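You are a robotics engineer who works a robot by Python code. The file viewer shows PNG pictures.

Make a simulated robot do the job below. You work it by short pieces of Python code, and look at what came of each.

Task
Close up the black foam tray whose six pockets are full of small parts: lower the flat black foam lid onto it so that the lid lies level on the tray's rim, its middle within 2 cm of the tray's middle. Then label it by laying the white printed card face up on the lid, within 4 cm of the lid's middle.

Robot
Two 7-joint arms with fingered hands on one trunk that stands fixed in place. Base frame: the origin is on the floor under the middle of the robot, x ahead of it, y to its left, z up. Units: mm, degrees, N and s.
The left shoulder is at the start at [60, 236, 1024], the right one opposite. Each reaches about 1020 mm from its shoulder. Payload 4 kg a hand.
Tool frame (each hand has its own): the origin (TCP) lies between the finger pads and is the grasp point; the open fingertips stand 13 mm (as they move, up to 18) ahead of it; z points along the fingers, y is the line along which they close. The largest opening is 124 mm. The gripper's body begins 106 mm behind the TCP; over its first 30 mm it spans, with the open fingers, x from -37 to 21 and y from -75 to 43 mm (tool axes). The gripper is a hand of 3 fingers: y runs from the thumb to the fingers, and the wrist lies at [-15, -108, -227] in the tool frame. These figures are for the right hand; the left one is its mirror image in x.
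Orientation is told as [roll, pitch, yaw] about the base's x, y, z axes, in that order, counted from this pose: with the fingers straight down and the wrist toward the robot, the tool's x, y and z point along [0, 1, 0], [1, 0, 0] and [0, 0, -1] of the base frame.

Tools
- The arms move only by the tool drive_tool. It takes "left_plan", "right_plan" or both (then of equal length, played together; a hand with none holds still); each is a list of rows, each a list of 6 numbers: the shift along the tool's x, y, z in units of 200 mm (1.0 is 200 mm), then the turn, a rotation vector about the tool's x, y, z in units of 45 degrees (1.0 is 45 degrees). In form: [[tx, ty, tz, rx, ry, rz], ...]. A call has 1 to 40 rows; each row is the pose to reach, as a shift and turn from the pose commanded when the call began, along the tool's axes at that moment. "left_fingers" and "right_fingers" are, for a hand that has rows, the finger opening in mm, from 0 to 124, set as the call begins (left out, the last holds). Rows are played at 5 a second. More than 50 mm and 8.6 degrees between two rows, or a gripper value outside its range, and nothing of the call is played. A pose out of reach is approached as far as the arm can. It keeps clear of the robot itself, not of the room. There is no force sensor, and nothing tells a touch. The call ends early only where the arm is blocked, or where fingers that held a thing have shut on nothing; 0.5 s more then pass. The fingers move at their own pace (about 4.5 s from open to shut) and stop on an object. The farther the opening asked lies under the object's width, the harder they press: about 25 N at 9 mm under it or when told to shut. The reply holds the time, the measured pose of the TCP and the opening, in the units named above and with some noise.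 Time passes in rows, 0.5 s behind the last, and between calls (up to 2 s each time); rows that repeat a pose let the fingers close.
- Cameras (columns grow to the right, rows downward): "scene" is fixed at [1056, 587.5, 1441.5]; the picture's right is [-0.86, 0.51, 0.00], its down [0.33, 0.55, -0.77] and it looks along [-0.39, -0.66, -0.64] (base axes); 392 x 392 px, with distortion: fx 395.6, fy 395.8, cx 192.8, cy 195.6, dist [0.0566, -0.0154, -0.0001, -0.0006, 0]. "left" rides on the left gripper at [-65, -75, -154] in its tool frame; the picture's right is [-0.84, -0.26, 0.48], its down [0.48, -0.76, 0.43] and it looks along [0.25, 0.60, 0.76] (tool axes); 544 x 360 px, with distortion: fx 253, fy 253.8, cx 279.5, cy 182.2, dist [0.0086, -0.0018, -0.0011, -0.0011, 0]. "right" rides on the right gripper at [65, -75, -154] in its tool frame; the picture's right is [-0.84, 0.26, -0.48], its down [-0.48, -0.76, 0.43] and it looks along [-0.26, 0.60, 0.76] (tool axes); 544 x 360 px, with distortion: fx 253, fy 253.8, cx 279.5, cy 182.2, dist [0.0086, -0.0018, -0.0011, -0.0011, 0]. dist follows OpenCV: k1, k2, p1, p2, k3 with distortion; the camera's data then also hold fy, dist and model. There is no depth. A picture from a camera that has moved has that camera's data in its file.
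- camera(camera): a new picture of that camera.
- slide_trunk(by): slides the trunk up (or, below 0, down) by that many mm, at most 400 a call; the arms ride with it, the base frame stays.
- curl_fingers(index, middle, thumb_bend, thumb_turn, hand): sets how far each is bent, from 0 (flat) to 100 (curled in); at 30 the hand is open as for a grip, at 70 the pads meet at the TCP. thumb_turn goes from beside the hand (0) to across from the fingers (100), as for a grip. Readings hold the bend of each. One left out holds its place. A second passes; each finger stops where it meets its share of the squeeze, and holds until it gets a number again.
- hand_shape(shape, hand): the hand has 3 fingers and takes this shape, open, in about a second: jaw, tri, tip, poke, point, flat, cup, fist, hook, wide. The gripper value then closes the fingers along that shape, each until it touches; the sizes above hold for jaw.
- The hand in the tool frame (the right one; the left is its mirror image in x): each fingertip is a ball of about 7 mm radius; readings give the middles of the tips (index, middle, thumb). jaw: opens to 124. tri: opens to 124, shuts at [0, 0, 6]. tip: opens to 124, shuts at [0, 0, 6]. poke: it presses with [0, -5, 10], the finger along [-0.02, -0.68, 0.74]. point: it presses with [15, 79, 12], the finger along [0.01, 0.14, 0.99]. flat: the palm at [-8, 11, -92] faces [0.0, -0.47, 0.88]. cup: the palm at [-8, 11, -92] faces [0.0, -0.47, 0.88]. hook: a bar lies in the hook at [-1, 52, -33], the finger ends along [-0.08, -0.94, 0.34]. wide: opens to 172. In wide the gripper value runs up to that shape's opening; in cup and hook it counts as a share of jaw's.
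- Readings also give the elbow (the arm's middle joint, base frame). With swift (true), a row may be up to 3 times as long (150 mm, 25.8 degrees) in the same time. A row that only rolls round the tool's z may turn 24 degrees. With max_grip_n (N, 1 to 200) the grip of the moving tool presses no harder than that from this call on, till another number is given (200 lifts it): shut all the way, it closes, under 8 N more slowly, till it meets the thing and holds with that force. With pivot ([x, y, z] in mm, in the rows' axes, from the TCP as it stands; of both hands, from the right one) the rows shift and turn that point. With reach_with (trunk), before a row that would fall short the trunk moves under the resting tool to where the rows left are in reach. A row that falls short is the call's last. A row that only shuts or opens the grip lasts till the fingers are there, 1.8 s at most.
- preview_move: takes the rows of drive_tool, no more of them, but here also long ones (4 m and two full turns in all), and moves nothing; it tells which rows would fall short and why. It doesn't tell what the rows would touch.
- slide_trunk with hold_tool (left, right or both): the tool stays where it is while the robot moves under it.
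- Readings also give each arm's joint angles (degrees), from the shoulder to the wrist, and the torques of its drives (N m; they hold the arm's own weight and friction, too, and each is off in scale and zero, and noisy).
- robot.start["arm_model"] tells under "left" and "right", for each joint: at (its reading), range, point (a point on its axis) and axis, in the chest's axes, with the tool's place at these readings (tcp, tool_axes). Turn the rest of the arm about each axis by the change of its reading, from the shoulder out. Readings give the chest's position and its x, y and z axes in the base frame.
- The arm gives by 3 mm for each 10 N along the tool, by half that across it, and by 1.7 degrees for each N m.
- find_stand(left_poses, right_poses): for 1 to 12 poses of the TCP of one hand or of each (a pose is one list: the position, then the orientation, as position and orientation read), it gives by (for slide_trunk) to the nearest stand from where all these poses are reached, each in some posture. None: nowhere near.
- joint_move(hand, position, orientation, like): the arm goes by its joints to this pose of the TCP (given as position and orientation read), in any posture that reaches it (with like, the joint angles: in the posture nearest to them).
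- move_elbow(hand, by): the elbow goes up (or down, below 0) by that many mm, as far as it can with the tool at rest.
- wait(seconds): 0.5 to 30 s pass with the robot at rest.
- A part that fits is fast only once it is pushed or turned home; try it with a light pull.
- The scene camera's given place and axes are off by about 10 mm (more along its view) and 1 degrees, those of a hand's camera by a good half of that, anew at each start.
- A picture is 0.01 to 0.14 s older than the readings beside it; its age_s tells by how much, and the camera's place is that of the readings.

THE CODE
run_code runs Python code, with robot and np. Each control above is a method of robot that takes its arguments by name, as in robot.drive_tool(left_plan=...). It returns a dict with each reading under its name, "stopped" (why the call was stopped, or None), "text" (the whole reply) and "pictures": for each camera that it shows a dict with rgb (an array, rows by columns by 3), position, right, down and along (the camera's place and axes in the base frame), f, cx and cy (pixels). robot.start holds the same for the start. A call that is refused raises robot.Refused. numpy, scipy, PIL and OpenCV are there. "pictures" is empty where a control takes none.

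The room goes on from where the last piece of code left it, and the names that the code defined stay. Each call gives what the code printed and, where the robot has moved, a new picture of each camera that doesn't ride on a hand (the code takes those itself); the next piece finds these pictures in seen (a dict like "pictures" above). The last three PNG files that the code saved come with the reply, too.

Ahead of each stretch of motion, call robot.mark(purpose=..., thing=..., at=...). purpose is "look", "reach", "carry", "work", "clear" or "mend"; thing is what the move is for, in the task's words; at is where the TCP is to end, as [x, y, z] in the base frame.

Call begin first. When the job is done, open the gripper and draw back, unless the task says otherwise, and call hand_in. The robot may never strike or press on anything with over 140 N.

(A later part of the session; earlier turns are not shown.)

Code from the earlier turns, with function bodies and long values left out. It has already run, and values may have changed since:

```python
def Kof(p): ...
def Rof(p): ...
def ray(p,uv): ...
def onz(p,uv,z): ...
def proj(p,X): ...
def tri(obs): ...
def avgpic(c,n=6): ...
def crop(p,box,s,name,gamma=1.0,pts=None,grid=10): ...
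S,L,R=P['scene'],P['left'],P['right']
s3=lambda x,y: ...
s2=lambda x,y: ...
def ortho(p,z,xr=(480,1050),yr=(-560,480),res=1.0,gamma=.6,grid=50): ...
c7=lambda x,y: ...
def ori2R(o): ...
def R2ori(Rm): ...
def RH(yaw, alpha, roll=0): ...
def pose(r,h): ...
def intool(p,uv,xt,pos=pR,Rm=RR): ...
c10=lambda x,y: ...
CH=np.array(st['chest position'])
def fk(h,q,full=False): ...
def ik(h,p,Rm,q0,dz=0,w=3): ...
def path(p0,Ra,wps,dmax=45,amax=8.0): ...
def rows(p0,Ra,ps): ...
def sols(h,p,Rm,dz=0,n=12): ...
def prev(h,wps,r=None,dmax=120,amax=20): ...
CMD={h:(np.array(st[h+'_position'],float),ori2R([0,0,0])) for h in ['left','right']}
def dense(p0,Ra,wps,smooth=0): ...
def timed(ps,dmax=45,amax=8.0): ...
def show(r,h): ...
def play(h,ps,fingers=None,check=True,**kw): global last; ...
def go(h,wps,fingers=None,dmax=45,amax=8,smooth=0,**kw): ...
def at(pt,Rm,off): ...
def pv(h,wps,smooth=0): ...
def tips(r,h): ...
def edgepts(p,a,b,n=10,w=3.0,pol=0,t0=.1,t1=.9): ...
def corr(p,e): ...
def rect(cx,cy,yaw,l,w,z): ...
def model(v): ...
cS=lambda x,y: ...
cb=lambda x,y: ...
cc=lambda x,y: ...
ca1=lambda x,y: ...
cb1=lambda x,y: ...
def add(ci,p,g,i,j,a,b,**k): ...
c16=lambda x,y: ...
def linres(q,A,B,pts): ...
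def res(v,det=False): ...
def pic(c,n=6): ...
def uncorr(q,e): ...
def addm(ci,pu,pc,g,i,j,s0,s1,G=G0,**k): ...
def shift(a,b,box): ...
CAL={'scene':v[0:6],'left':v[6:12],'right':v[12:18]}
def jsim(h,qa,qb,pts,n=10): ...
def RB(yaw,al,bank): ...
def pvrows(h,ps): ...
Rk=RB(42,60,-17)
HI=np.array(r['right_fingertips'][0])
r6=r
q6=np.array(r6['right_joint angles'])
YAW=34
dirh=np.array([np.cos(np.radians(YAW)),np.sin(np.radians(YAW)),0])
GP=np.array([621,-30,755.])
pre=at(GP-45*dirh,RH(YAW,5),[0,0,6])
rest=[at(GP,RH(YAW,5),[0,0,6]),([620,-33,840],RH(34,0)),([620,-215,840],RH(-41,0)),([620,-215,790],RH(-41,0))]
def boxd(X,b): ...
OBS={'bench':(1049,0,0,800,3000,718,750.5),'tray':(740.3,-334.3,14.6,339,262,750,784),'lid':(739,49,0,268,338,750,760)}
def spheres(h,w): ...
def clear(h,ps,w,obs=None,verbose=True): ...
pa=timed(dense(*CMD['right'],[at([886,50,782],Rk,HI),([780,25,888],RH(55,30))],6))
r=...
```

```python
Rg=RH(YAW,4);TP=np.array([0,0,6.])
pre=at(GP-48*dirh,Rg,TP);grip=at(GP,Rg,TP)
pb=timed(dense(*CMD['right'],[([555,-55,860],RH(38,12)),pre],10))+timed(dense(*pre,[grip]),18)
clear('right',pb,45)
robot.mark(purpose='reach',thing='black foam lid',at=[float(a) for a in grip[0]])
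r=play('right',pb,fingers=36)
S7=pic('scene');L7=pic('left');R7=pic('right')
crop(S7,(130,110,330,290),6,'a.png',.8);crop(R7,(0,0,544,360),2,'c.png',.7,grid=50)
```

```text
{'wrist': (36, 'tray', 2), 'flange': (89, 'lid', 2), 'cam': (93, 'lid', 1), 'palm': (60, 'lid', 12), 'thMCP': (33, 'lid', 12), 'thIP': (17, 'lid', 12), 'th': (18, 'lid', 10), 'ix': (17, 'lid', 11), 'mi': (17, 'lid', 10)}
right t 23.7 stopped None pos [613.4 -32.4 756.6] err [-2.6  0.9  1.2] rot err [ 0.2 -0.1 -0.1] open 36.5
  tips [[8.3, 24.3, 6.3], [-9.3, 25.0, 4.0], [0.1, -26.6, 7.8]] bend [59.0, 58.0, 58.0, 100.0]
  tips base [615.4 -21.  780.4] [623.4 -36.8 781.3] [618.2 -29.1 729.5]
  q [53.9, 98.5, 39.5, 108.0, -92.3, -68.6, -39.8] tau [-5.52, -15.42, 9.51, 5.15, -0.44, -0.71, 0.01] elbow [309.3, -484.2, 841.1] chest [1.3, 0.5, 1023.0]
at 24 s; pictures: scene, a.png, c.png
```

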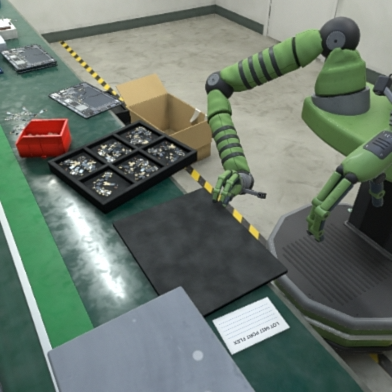

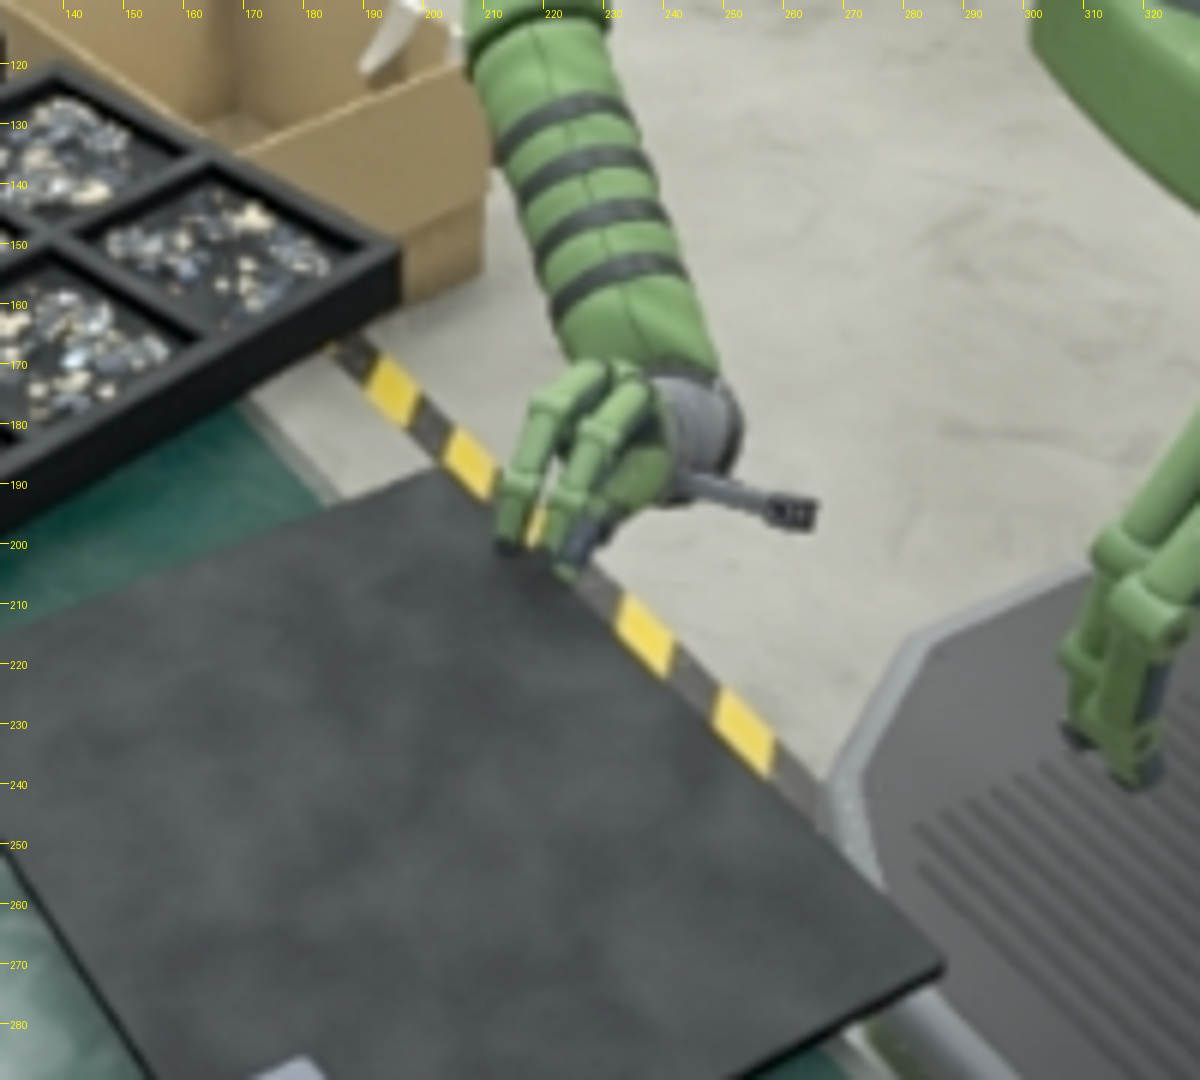

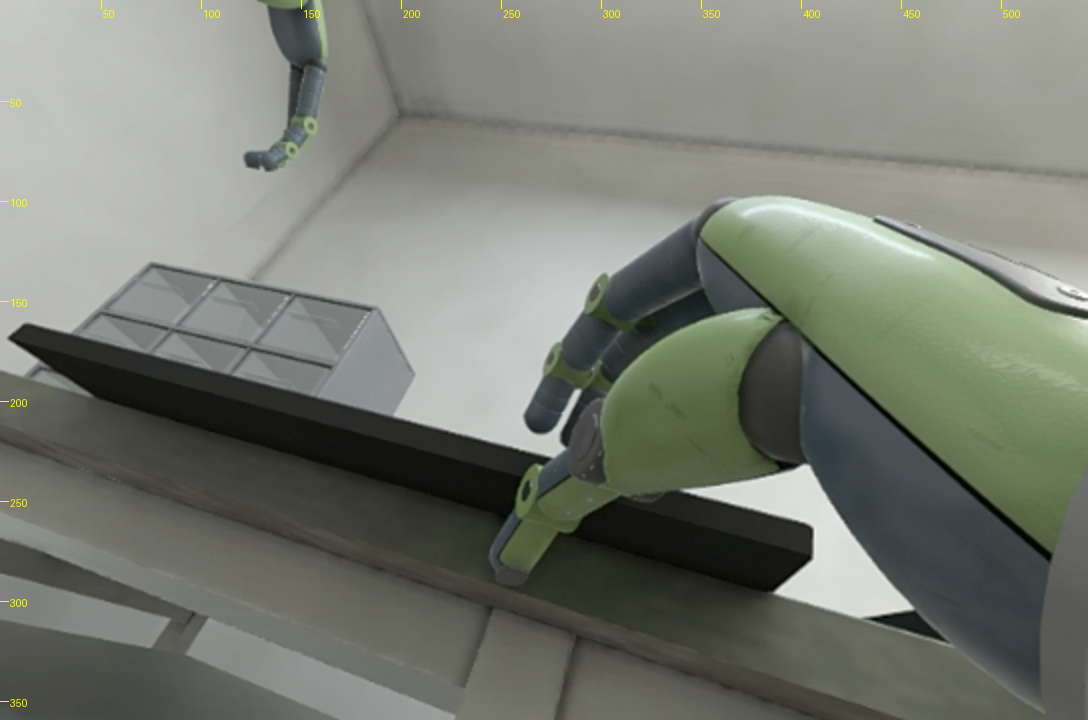

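```python
r7=r
for q,z in[((23,323),759.8),((8,337),750.5),((812,526),759.8),((812,556),750.5)]: print(onz(R7,s2(*q),z))
g2=(grip[0]+[4,1,0],Rg)
r=play('right',[g2,g2],fingers=0)
R8=pic('right');crop(R8,(0,0,544,360),2,'c.png',.6,grid=50)
```

```text
[604.3 217.6 759.8]
[601.5 211.6 750.5]
[ 602.7 -119.4  759.8]
[ 602.1 -119.5  750.5]
right t 24.6 stopped None pos [618.2 -33.8 756.5] err [-1.8 -1.5  1.1] rot err [ 0.2 -0.1 -0.1] open 26.4
  tips [[8.6, 16.2, 4.9], [-8.8, 14.2, 4.5], [0.1, -26.6, 7.8]] bend [64.0, 65.0, 59.0, 100.0]
  tips base [618.4 -23.3 772.3] [627.7 -38.  770.3] [623.  -30.5 729.4]
  q [53.6, 98.5, 39.8, 107.4, -92.1, -68.4, -39.5] tau [-5.31, -15.99, 9.21, 5.03, -0.49, -0.85, 0.05] elbow [309.1, -486.3, 835.5] chest [1.3, 0.5, 1023.1]
at 25 s; pictures: scene, c.png
```

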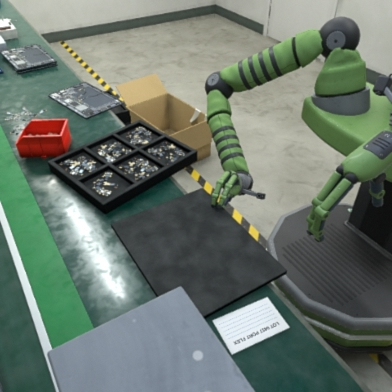

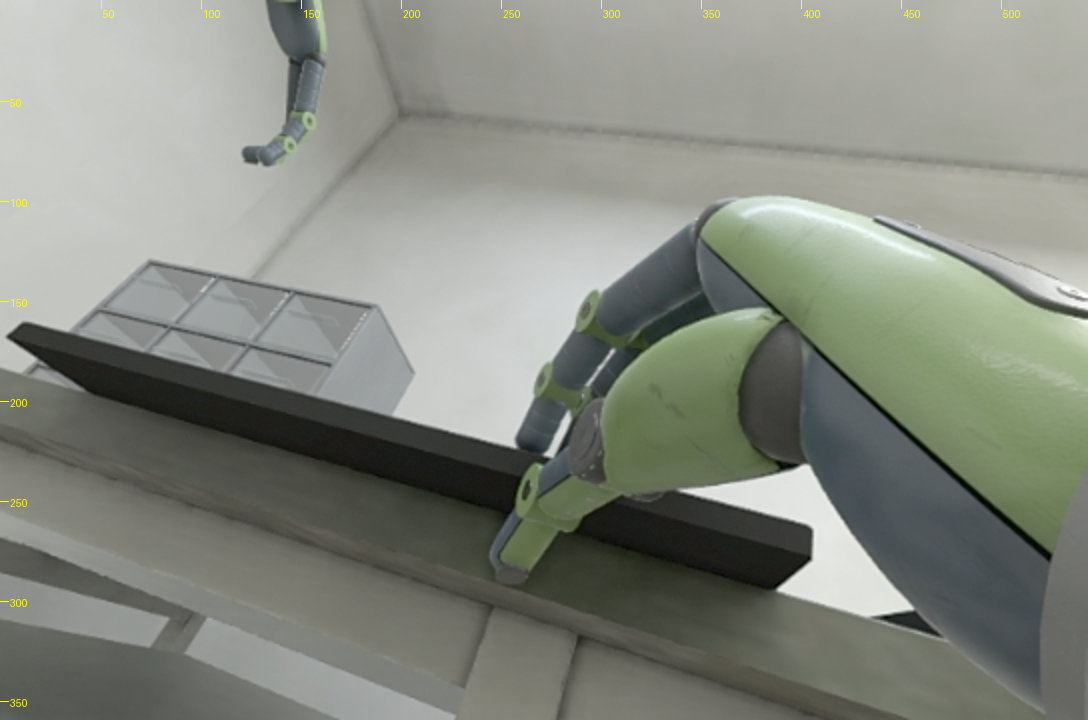

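```python
r=robot.wait(seconds=0.5);show(r,'right');r8=r
R8=pic('right');S8=pic('scene');L8=pic('left');crop(R8,(0,0,544,360),2,'c.png',.6,grid=50);ortho(S8,760).save('a.png');ortho(L8,760).save('b.png')
```

```text
right t 25.3 stopped None pos [618.1 -33.5 757.3] err [-1.9 -1.2  1.9] rot err [-0.  -0.  -0.1] open 19.3
  tips [[7.7, 9.0, 5.0], [-9.6, 9.5, 4.3], [0.4, -24.2, 7.4]] bend [68.0, 69.0, 59.0, 100.0]
  tips base [618.4 -24.  765.9] [627.6 -38.7 766.5] [622.6 -30.  732.6]
  q [53.6, 98.5, 39.8, 107.5, -92.1, -68.5, -39.5] tau [-4.93, -15.58, 7.9, 4.11, -0.18, -0.23, 0.05] elbow [309.1, -486.3, 835.5] chest [1.1, 0.5, 1023.1]
at 25 s; pictures: scene, c.png, a.png, b.png
```

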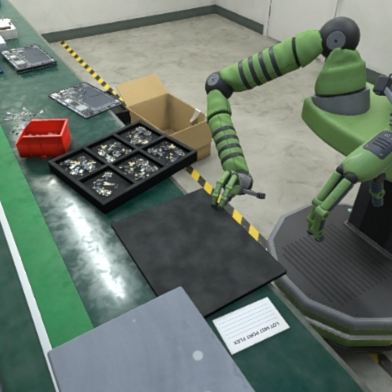

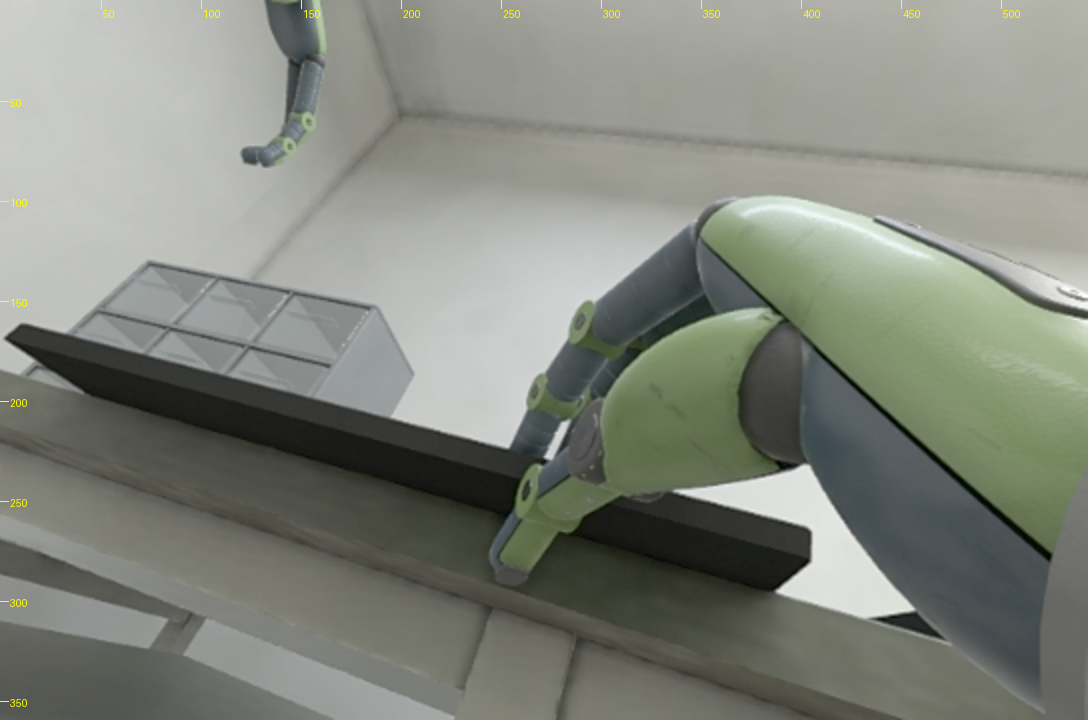

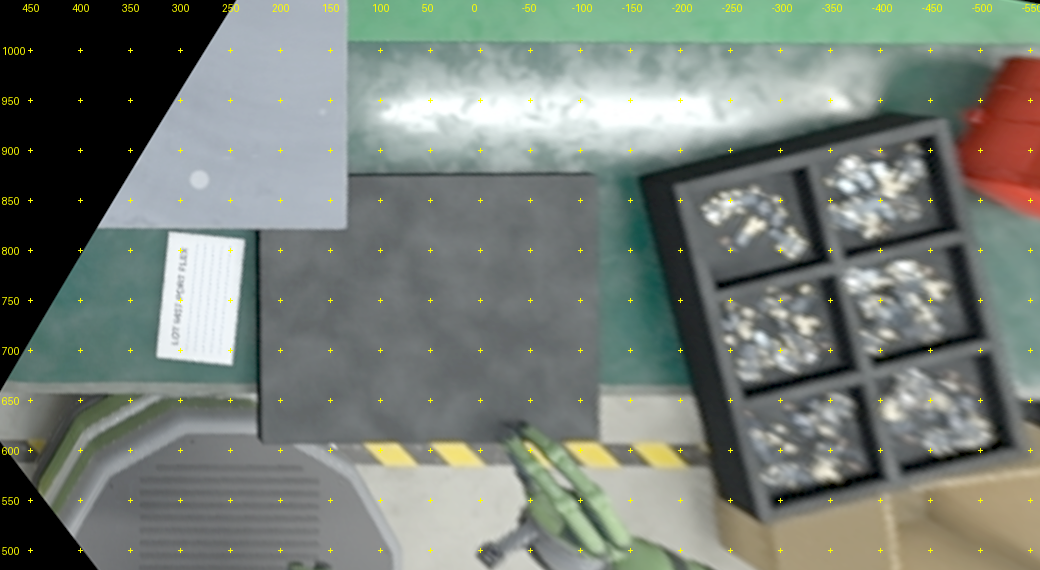

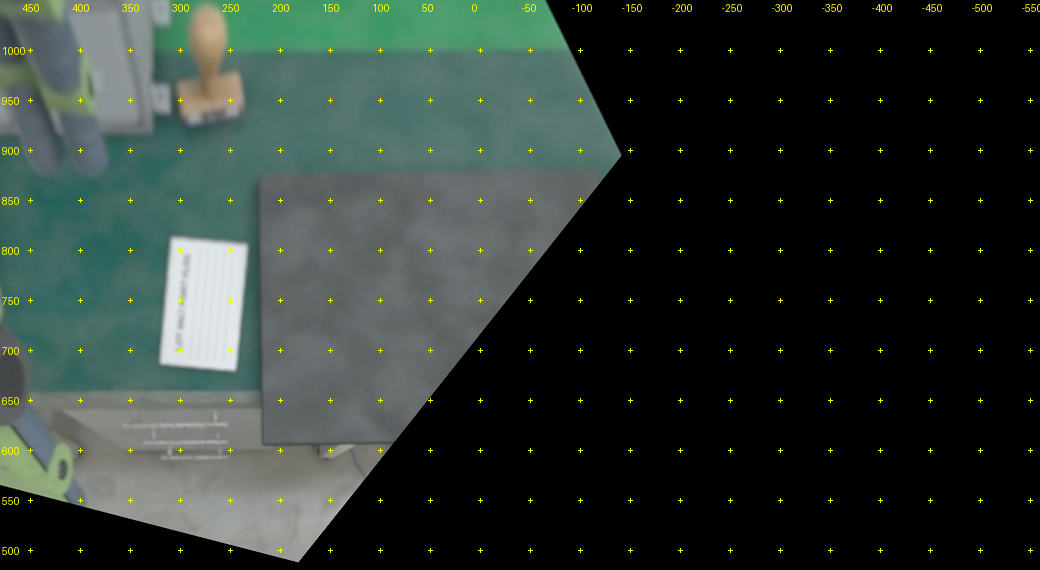

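```python
p8,Rm8=pose(r8,'right')
for nm,q in [('MCP',(590,440)),('IP',(527,490)),('tip',(512,565)),('PIP',(580,320)),('DIP',(535,392))]:
    print(nm,*[intool(R8,s2(*q),xt,p8,Rm8) for xt in(0,8,14,20)])
Rc=corr(R,CAL['right'])
for nm,q in [('thMCP',(565,555)),('thIP',(488,650))]: print(nm,*[intool(Rc,s2(*q),xt) for xt in(0,8,14,20)])
crop(R8,(220,140,400,310),6,'a.png',.5,pts=proj(R8,tips(r8,'right')))
crop(S8,(195,160,265,225),14,'b.png',.6,pts=proj(S8,tips(r8,'right')))
crop(S7,(195,160,265,225),14,'c.png',.6,pts=proj(S7,tips(r7,'right')))
```

```text
MCP [  0.    6.3 -25. ] [  8.   -4.2 -41.6] [ 14.  -12.1 -54. ] [ 20.  -20.  -66.5]
IP [ 0.  -0.6 16.8] [  8.  -10.2  -5. ] [ 14.  -17.4 -21.5] [ 20.  -24.7 -37.9]
tip [  0.  -30.5   7.6] [  8.  -36.3 -13.1] [ 14.  -40.7 -28.7] [ 20.  -45.1 -44.2]
PIP [ 0.  94.9 22. ] [ 8.  73.2 -0.6] [ 14.   56.9 -17.5] [ 20.   40.6 -34.4]
DIP [ 0.  63.8 51.6] [ 8.  46.  25.3] [14.  32.7  5.6] [ 20.   19.3 -14.1]
thMCP [  0.  -32.5 -30.3] [  8.  -38.2 -46.5] [ 14.  -42.4 -58.7] [ 20.  -46.7 -70.8]
thIP [  0.  -56.    3.3] [  8.  -58.6 -17.2] [ 14.  -60.6 -32.6] [ 20.  -62.6 -48. ]
at 25 s; pictures: a.png, b.png, c.png
```

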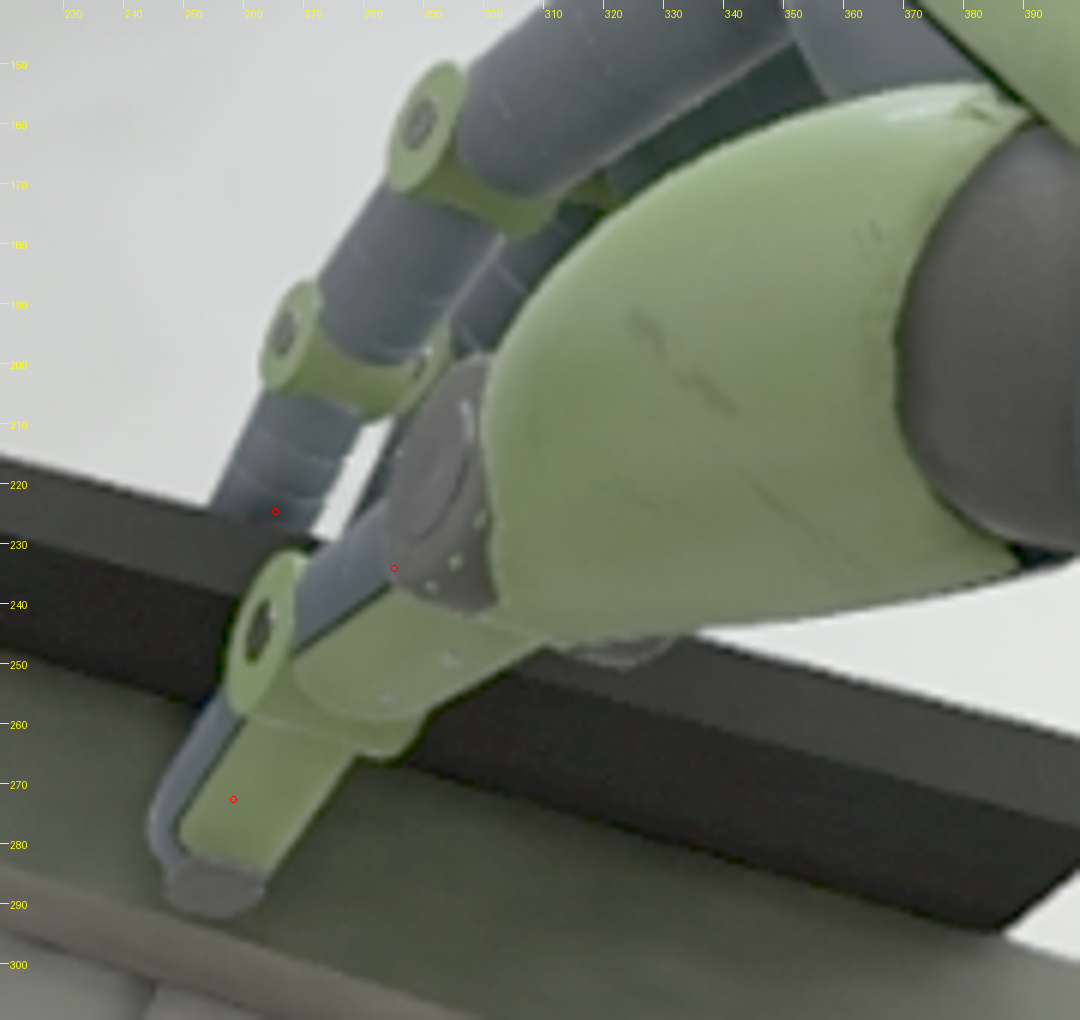

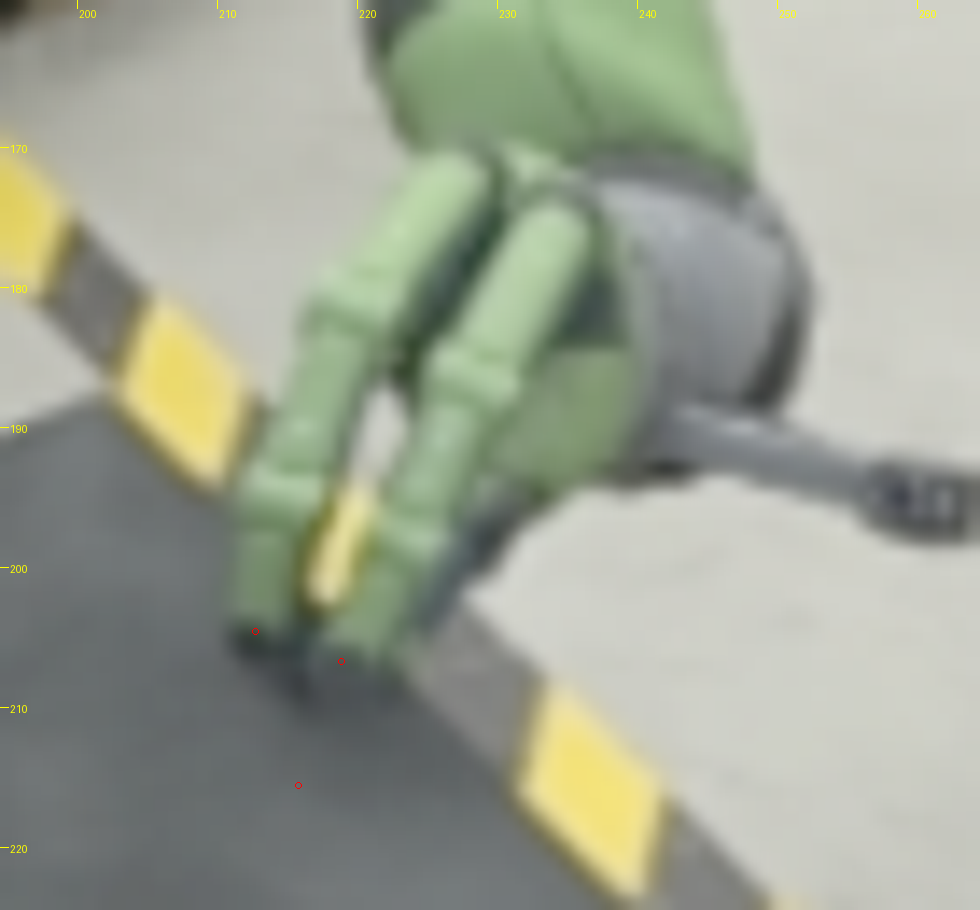

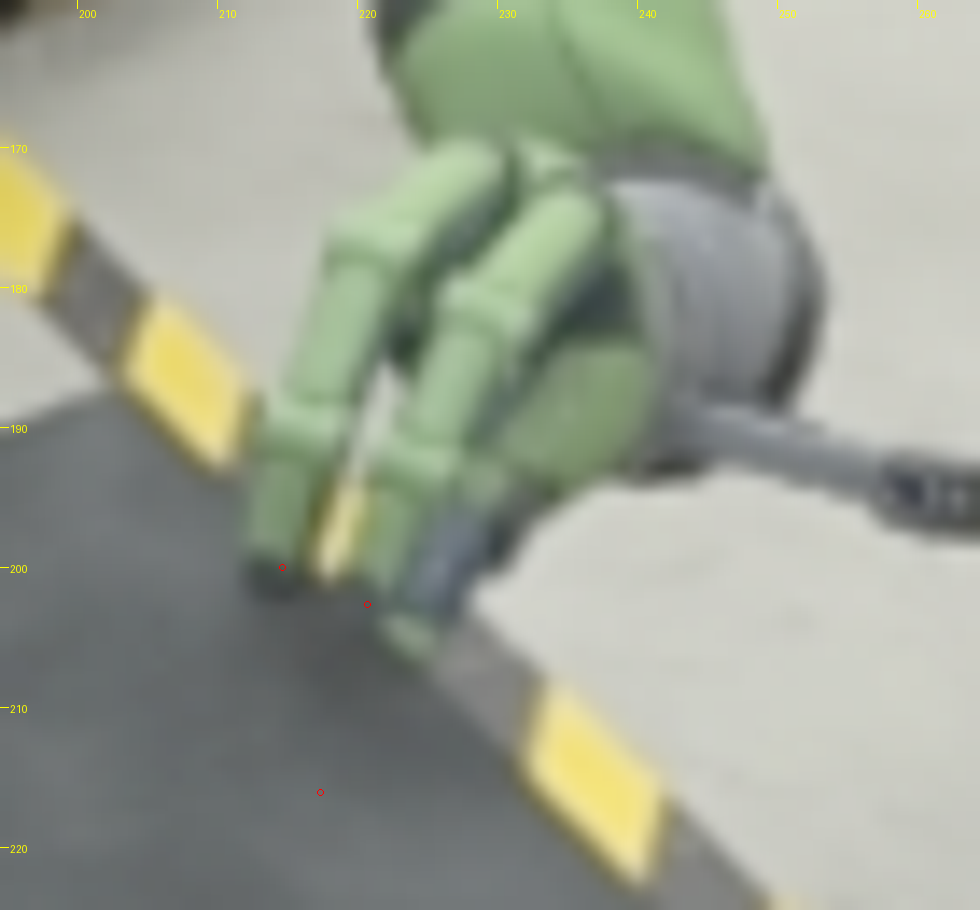

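```python
p7,Rm7=pose(r7,'right')
for q in [(223.5,205),(224.8,206.5),(225,207.5)]:
    X,e=tri([(S7,q),(R7,s2(526,492))]);print(Rm7.T@(X-p7),e)
for al in[-20,-26,-32,-38]:
  for yw in [34]:
    W=[([625,-30,755],RH(yw,al)),([620,-33,840],RH(yw,al)),([620,-215,840],RH(yw-75.4,al)),([620,-215,788],RH(yw-75.4,al)),([585,-185,788],RH(yw-75.4,al))]
    print(al,yw,pvrows('right',path(*CMD['right'],W,45,8)))
    q=np.array(r8['right_joint angles'])
    for p,Rm in W:
        q,e=ik('right',np.array(p),Rm,q);print('    ',q,round(e,1))
```

```text
[  7.6 -12.8 -19.4] [3.7391387593830507, 3.739138759383108]
[  9.9 -15.5 -20.8] [1.3179414605576592, 1.317941460557663]
[ 10.5 -16.2 -19.6] [0.007380549631801532, 0.007380549631815727]
-20 34 every row is in reach
     [  41.6  106.8   35.4   83.7 -103.1  -97.2  -28.4] 0.0
     [  44.3   99.3   40.2   98.1 -100.9  -90.5  -33.9] 0.0
     [  53.2  113.9   53.    97.4  -99.1 -108.5  -97.1] 0.1
     [  52.8  117.3   50.6   89.6  -99.8 -111.8  -91.8] 0.1
     [  51.5  118.    46.9   93.4 -102.3 -115.   -98.2] 0.1
-26 34 every row is in reach
     [  40.   110.5   37.4   77.  -106.6 -102.1  -25.7] 0.1
     [  43.   102.6   41.6   92.5 -105.2  -94.9  -31.6] 0.0
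     [  52.8  113.9   52.9   93.1 -103.9 -108.9  -95. ] 0.1
     [  52.1  117.6   50.8   84.8 -104.5 -112.6  -89.9] 0.1
     [  51.4  118.    47.    89.3 -106.9 -115.   -96.6] 1.4
-32 34 every row is in reach
     [  38.   114.1   39.9   69.8 -109.5 -107.1  -22.8] 0.1
     [  41.5  106.    43.4   86.5 -109.   -99.4  -29.2] 0.0
     [  52.3  114.    53.1   88.6 -108.6 -109.6  -93. ] 0.1
     [  51.3  118.    51.4   79.8 -109.2 -113.7  -88. ] 0.1
     [  51.3  118.    47.4   85.3 -111.6 -115.   -95.2] 3.6
-38 34 every row is in reach
     [  35.3  117.9   43.1   61.8 -111.9 -112.5  -19.4] 0.1
     [  39.5  109.4   45.7   80.2 -112.5 -104.1  -26.7] 0.1
     [  51.6  114.1   53.7   83.9 -113.3 -110.6  -91. ] 0.1
     [  50.4  118.    52.    75.  -113.5 -115.   -86.4] 1.8
     [  51.3  118.    48.2   81.4 -116.4 -115.   -93.8] 6.3
at 25 s; pictures: scene
```

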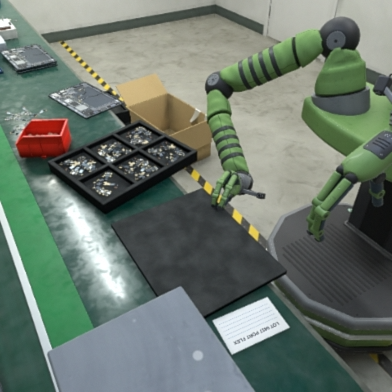

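```python
Rg=RH(YAW,-22)
g3=at([626,-29,754.3],Rg,TP)
robot.mark(purpose='mend',thing='black foam lid',at=[float(a) for a in g3[0]])
r=go('right',[at([621,-32,754.5],RH(YAW,-8),TP),g3],fingers=32,amax=7,smooth=6);r9=r
R9=pic('right');S9=pic('scene');L9=pic('left')
crop(R9,(180,140,400,330),5,'a.png',.5,pts=proj(R9,tips(r9,'right')))
crop(S9,(195,160,265,225),14,'b.png',.6,pts=proj(S9,tips(r9,'right')));ortho(S9,760).save('c.png')
```

```text
right t 27.7 stopped None pos [620.8 -31.5 753.5] err [-0.6  0.6  1.4] rot err [-0.1  0.  -0. ] open 32.6
  tips [[8.4, 23.8, 5.3], [-8.5, 23.1, 6.3], [0.3, -24.4, 8.1]] bend [60.0, 60.0, 59.0, 100.0]
  tips base [612.7 -26.8 777.5] [623.2 -40.1 777.3] [634.5 -21.9 733.9]
  q [45.5, 110.5, 40.0, 82.4, -109.9, -94.4, -26.5] tau [-6.62, -15.69, 8.42, 4.01, -0.13, -0.48, -0.05] elbow [332.6, -401.4, 783.2] chest [1.4, 0.7, 1022.8]
at 28 s; pictures: scene, a.png, b.png, c.png
```

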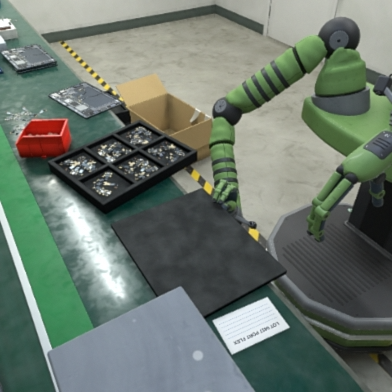

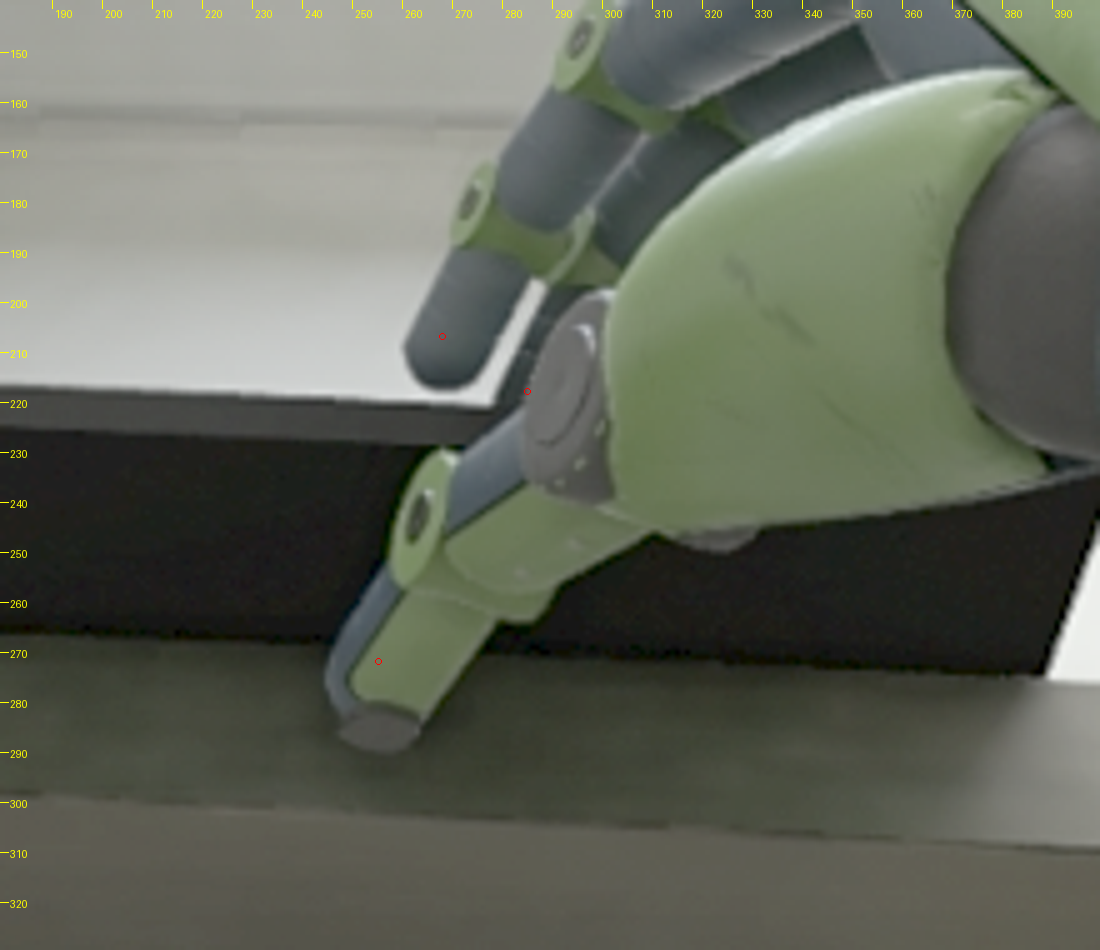

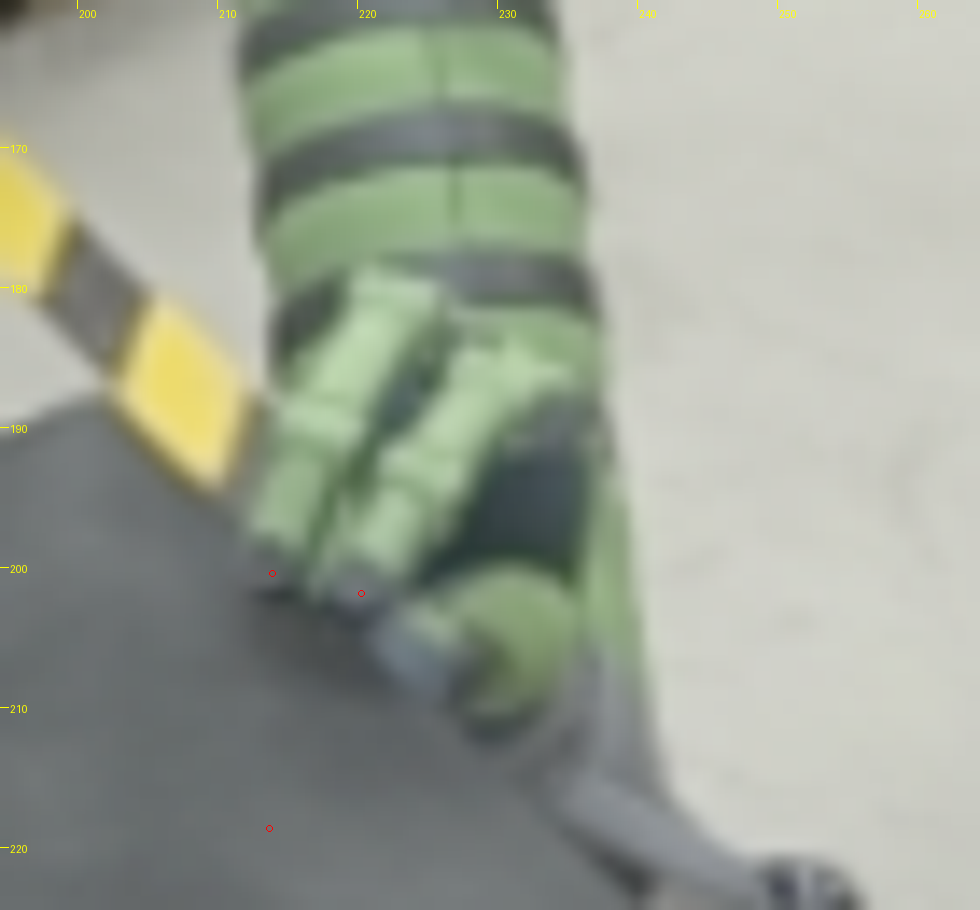

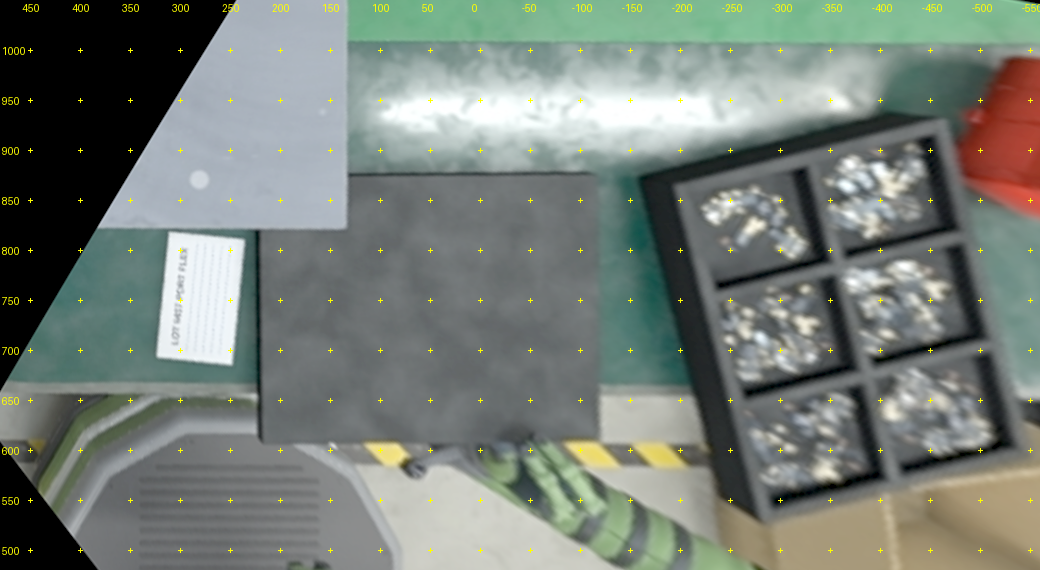

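```python
robot.mark(purpose='reach',thing='black foam lid',at=[float(a) for a in g3[0]])
r=play('right',[CMD['right']],fingers=0);r10=r
R10=pic('right');S10=pic('scene');L10=pic('left')
crop(R10,(0,0,544,360),2,'a.png',.5,pts=proj(R10,tips(r10,'right')),grid=50)
ortho(L10,760).save('b.png');ortho(S10,760).save('c.png')
```

```text
right t 29.4 stopped None pos [621.  -31.3 753.4] err [-0.4  0.8  1.3] rot err [ 0. -0.  0.] open 6.8
  tips [[9.7, 10.2, 4.7], [-7.8, 10.0, 5.6], [0.1, -10.8, 7.3]] bend [68.0, 68.0, 67.0, 100.0]
  tips base [616.  -23.  764.6] [626.6 -37.  764.8] [629.9 -25.2 746.1]
  q [45.5, 110.5, 40.0, 82.5, -109.8, -94.4, -26.5] tau [-6.05, -15.81, 8.46, 4.59, -0.35, -0.52, 0.03] elbow [332.6, -401.4, 783.2] chest [1.4, 0.7, 1022.8]
at 29 s; pictures: scene, a.png, b.png, c.png
```

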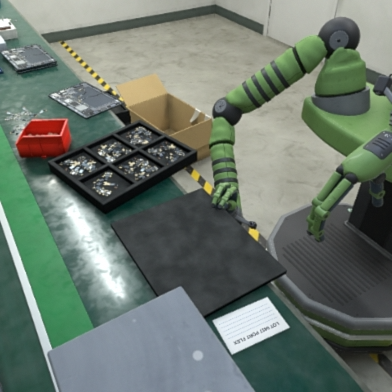

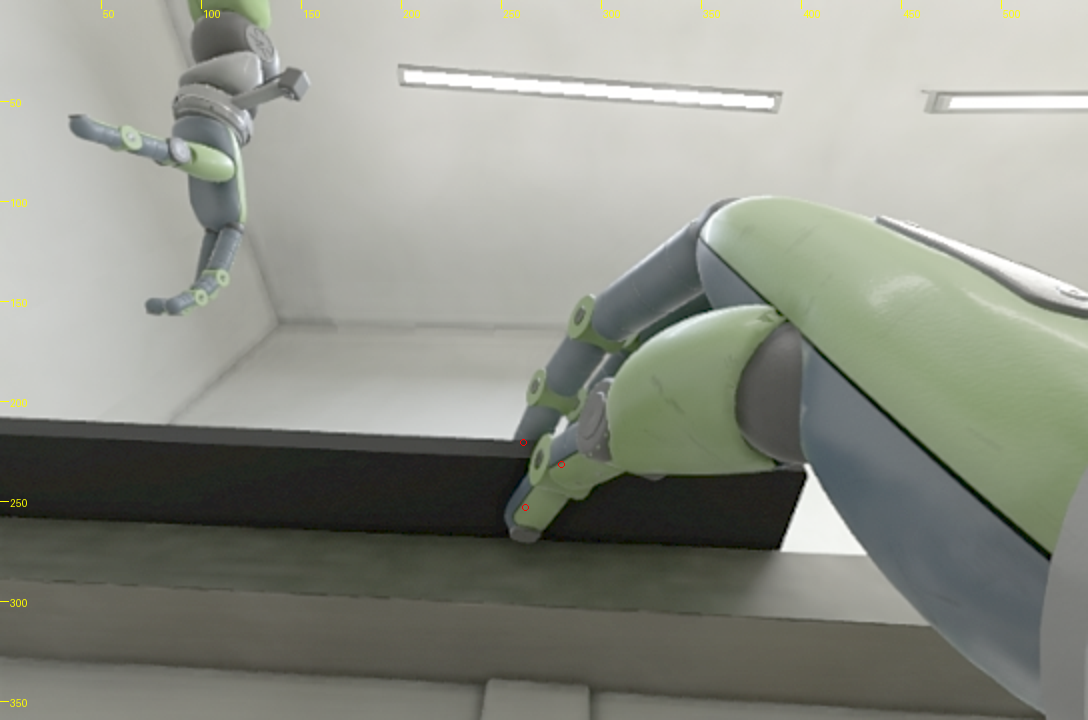

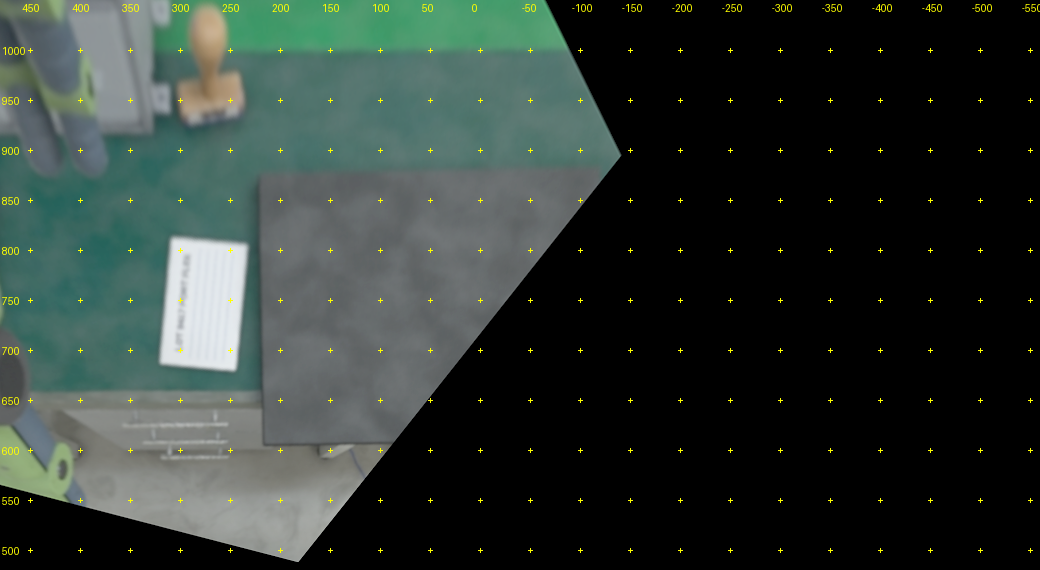

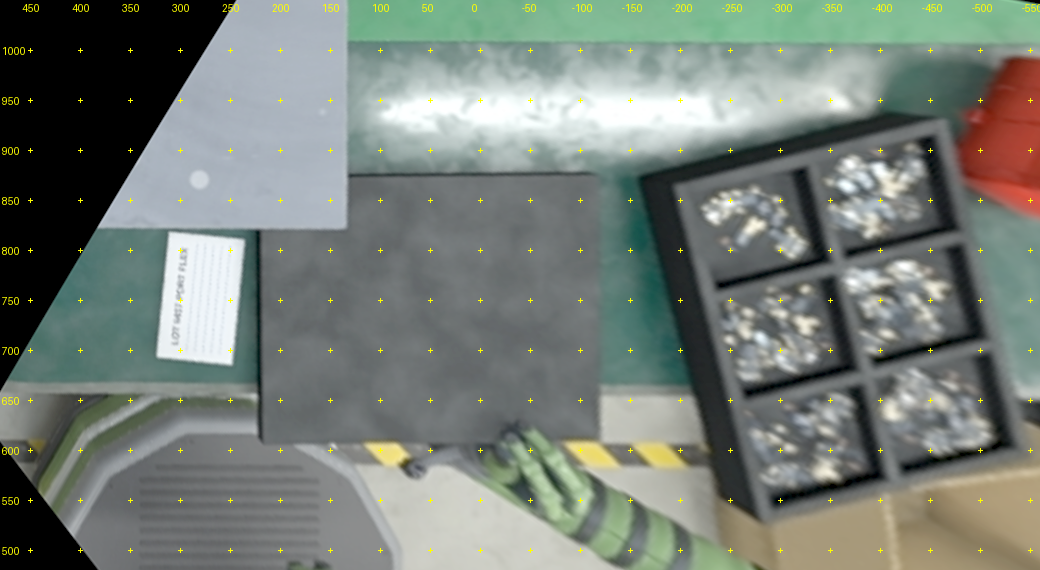

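```python
robot.mark(purpose='carry',thing='black foam lid',at=[622.,-213.,787.])
up=(CMD['right'][0]+[-3,0,75],Rg)
r=go('right',[up],dmax=20);r11=r
R11=pic('right');S11=pic('scene');L11=pic('left')
crop(R11,(0,0,544,360),2,'a.png',.5,grid=50);crop(L11,(0,0,544,360),2,'b.png',.7,grid=50);crop(S11,(40,100,340,330),4,'c.png',.7,grid=20)
```

```text
right t 31.0 stopped None pos [618.4 -32.5 827.3] err [ 0.  -0.4  0.2] rot err [ 0.   0.  -0.1] open 5.8
  tips [[8.4, 9.4, 4.8], [-9.3, 10.3, 7.3], [-2.9, -11.6, 7.8]] bend [69.0, 67.0, 67.0, 100.0]
  tips base [614.5 -25.  837.8] [626.  -38.6 839.6] [629.6 -28.4 819.5]
  q [46.5, 103.3, 42.7, 95.4, -106.0, -89.2, -32.2] tau [-6.53, -16.88, 10.0, 4.9, -0.25, -0.68, 0.09] elbow [340.5, -437.0, 822.8] chest [1.4, 0.6, 1022.8]
at 31 s; pictures: scene, a.png, b.png, c.png
```

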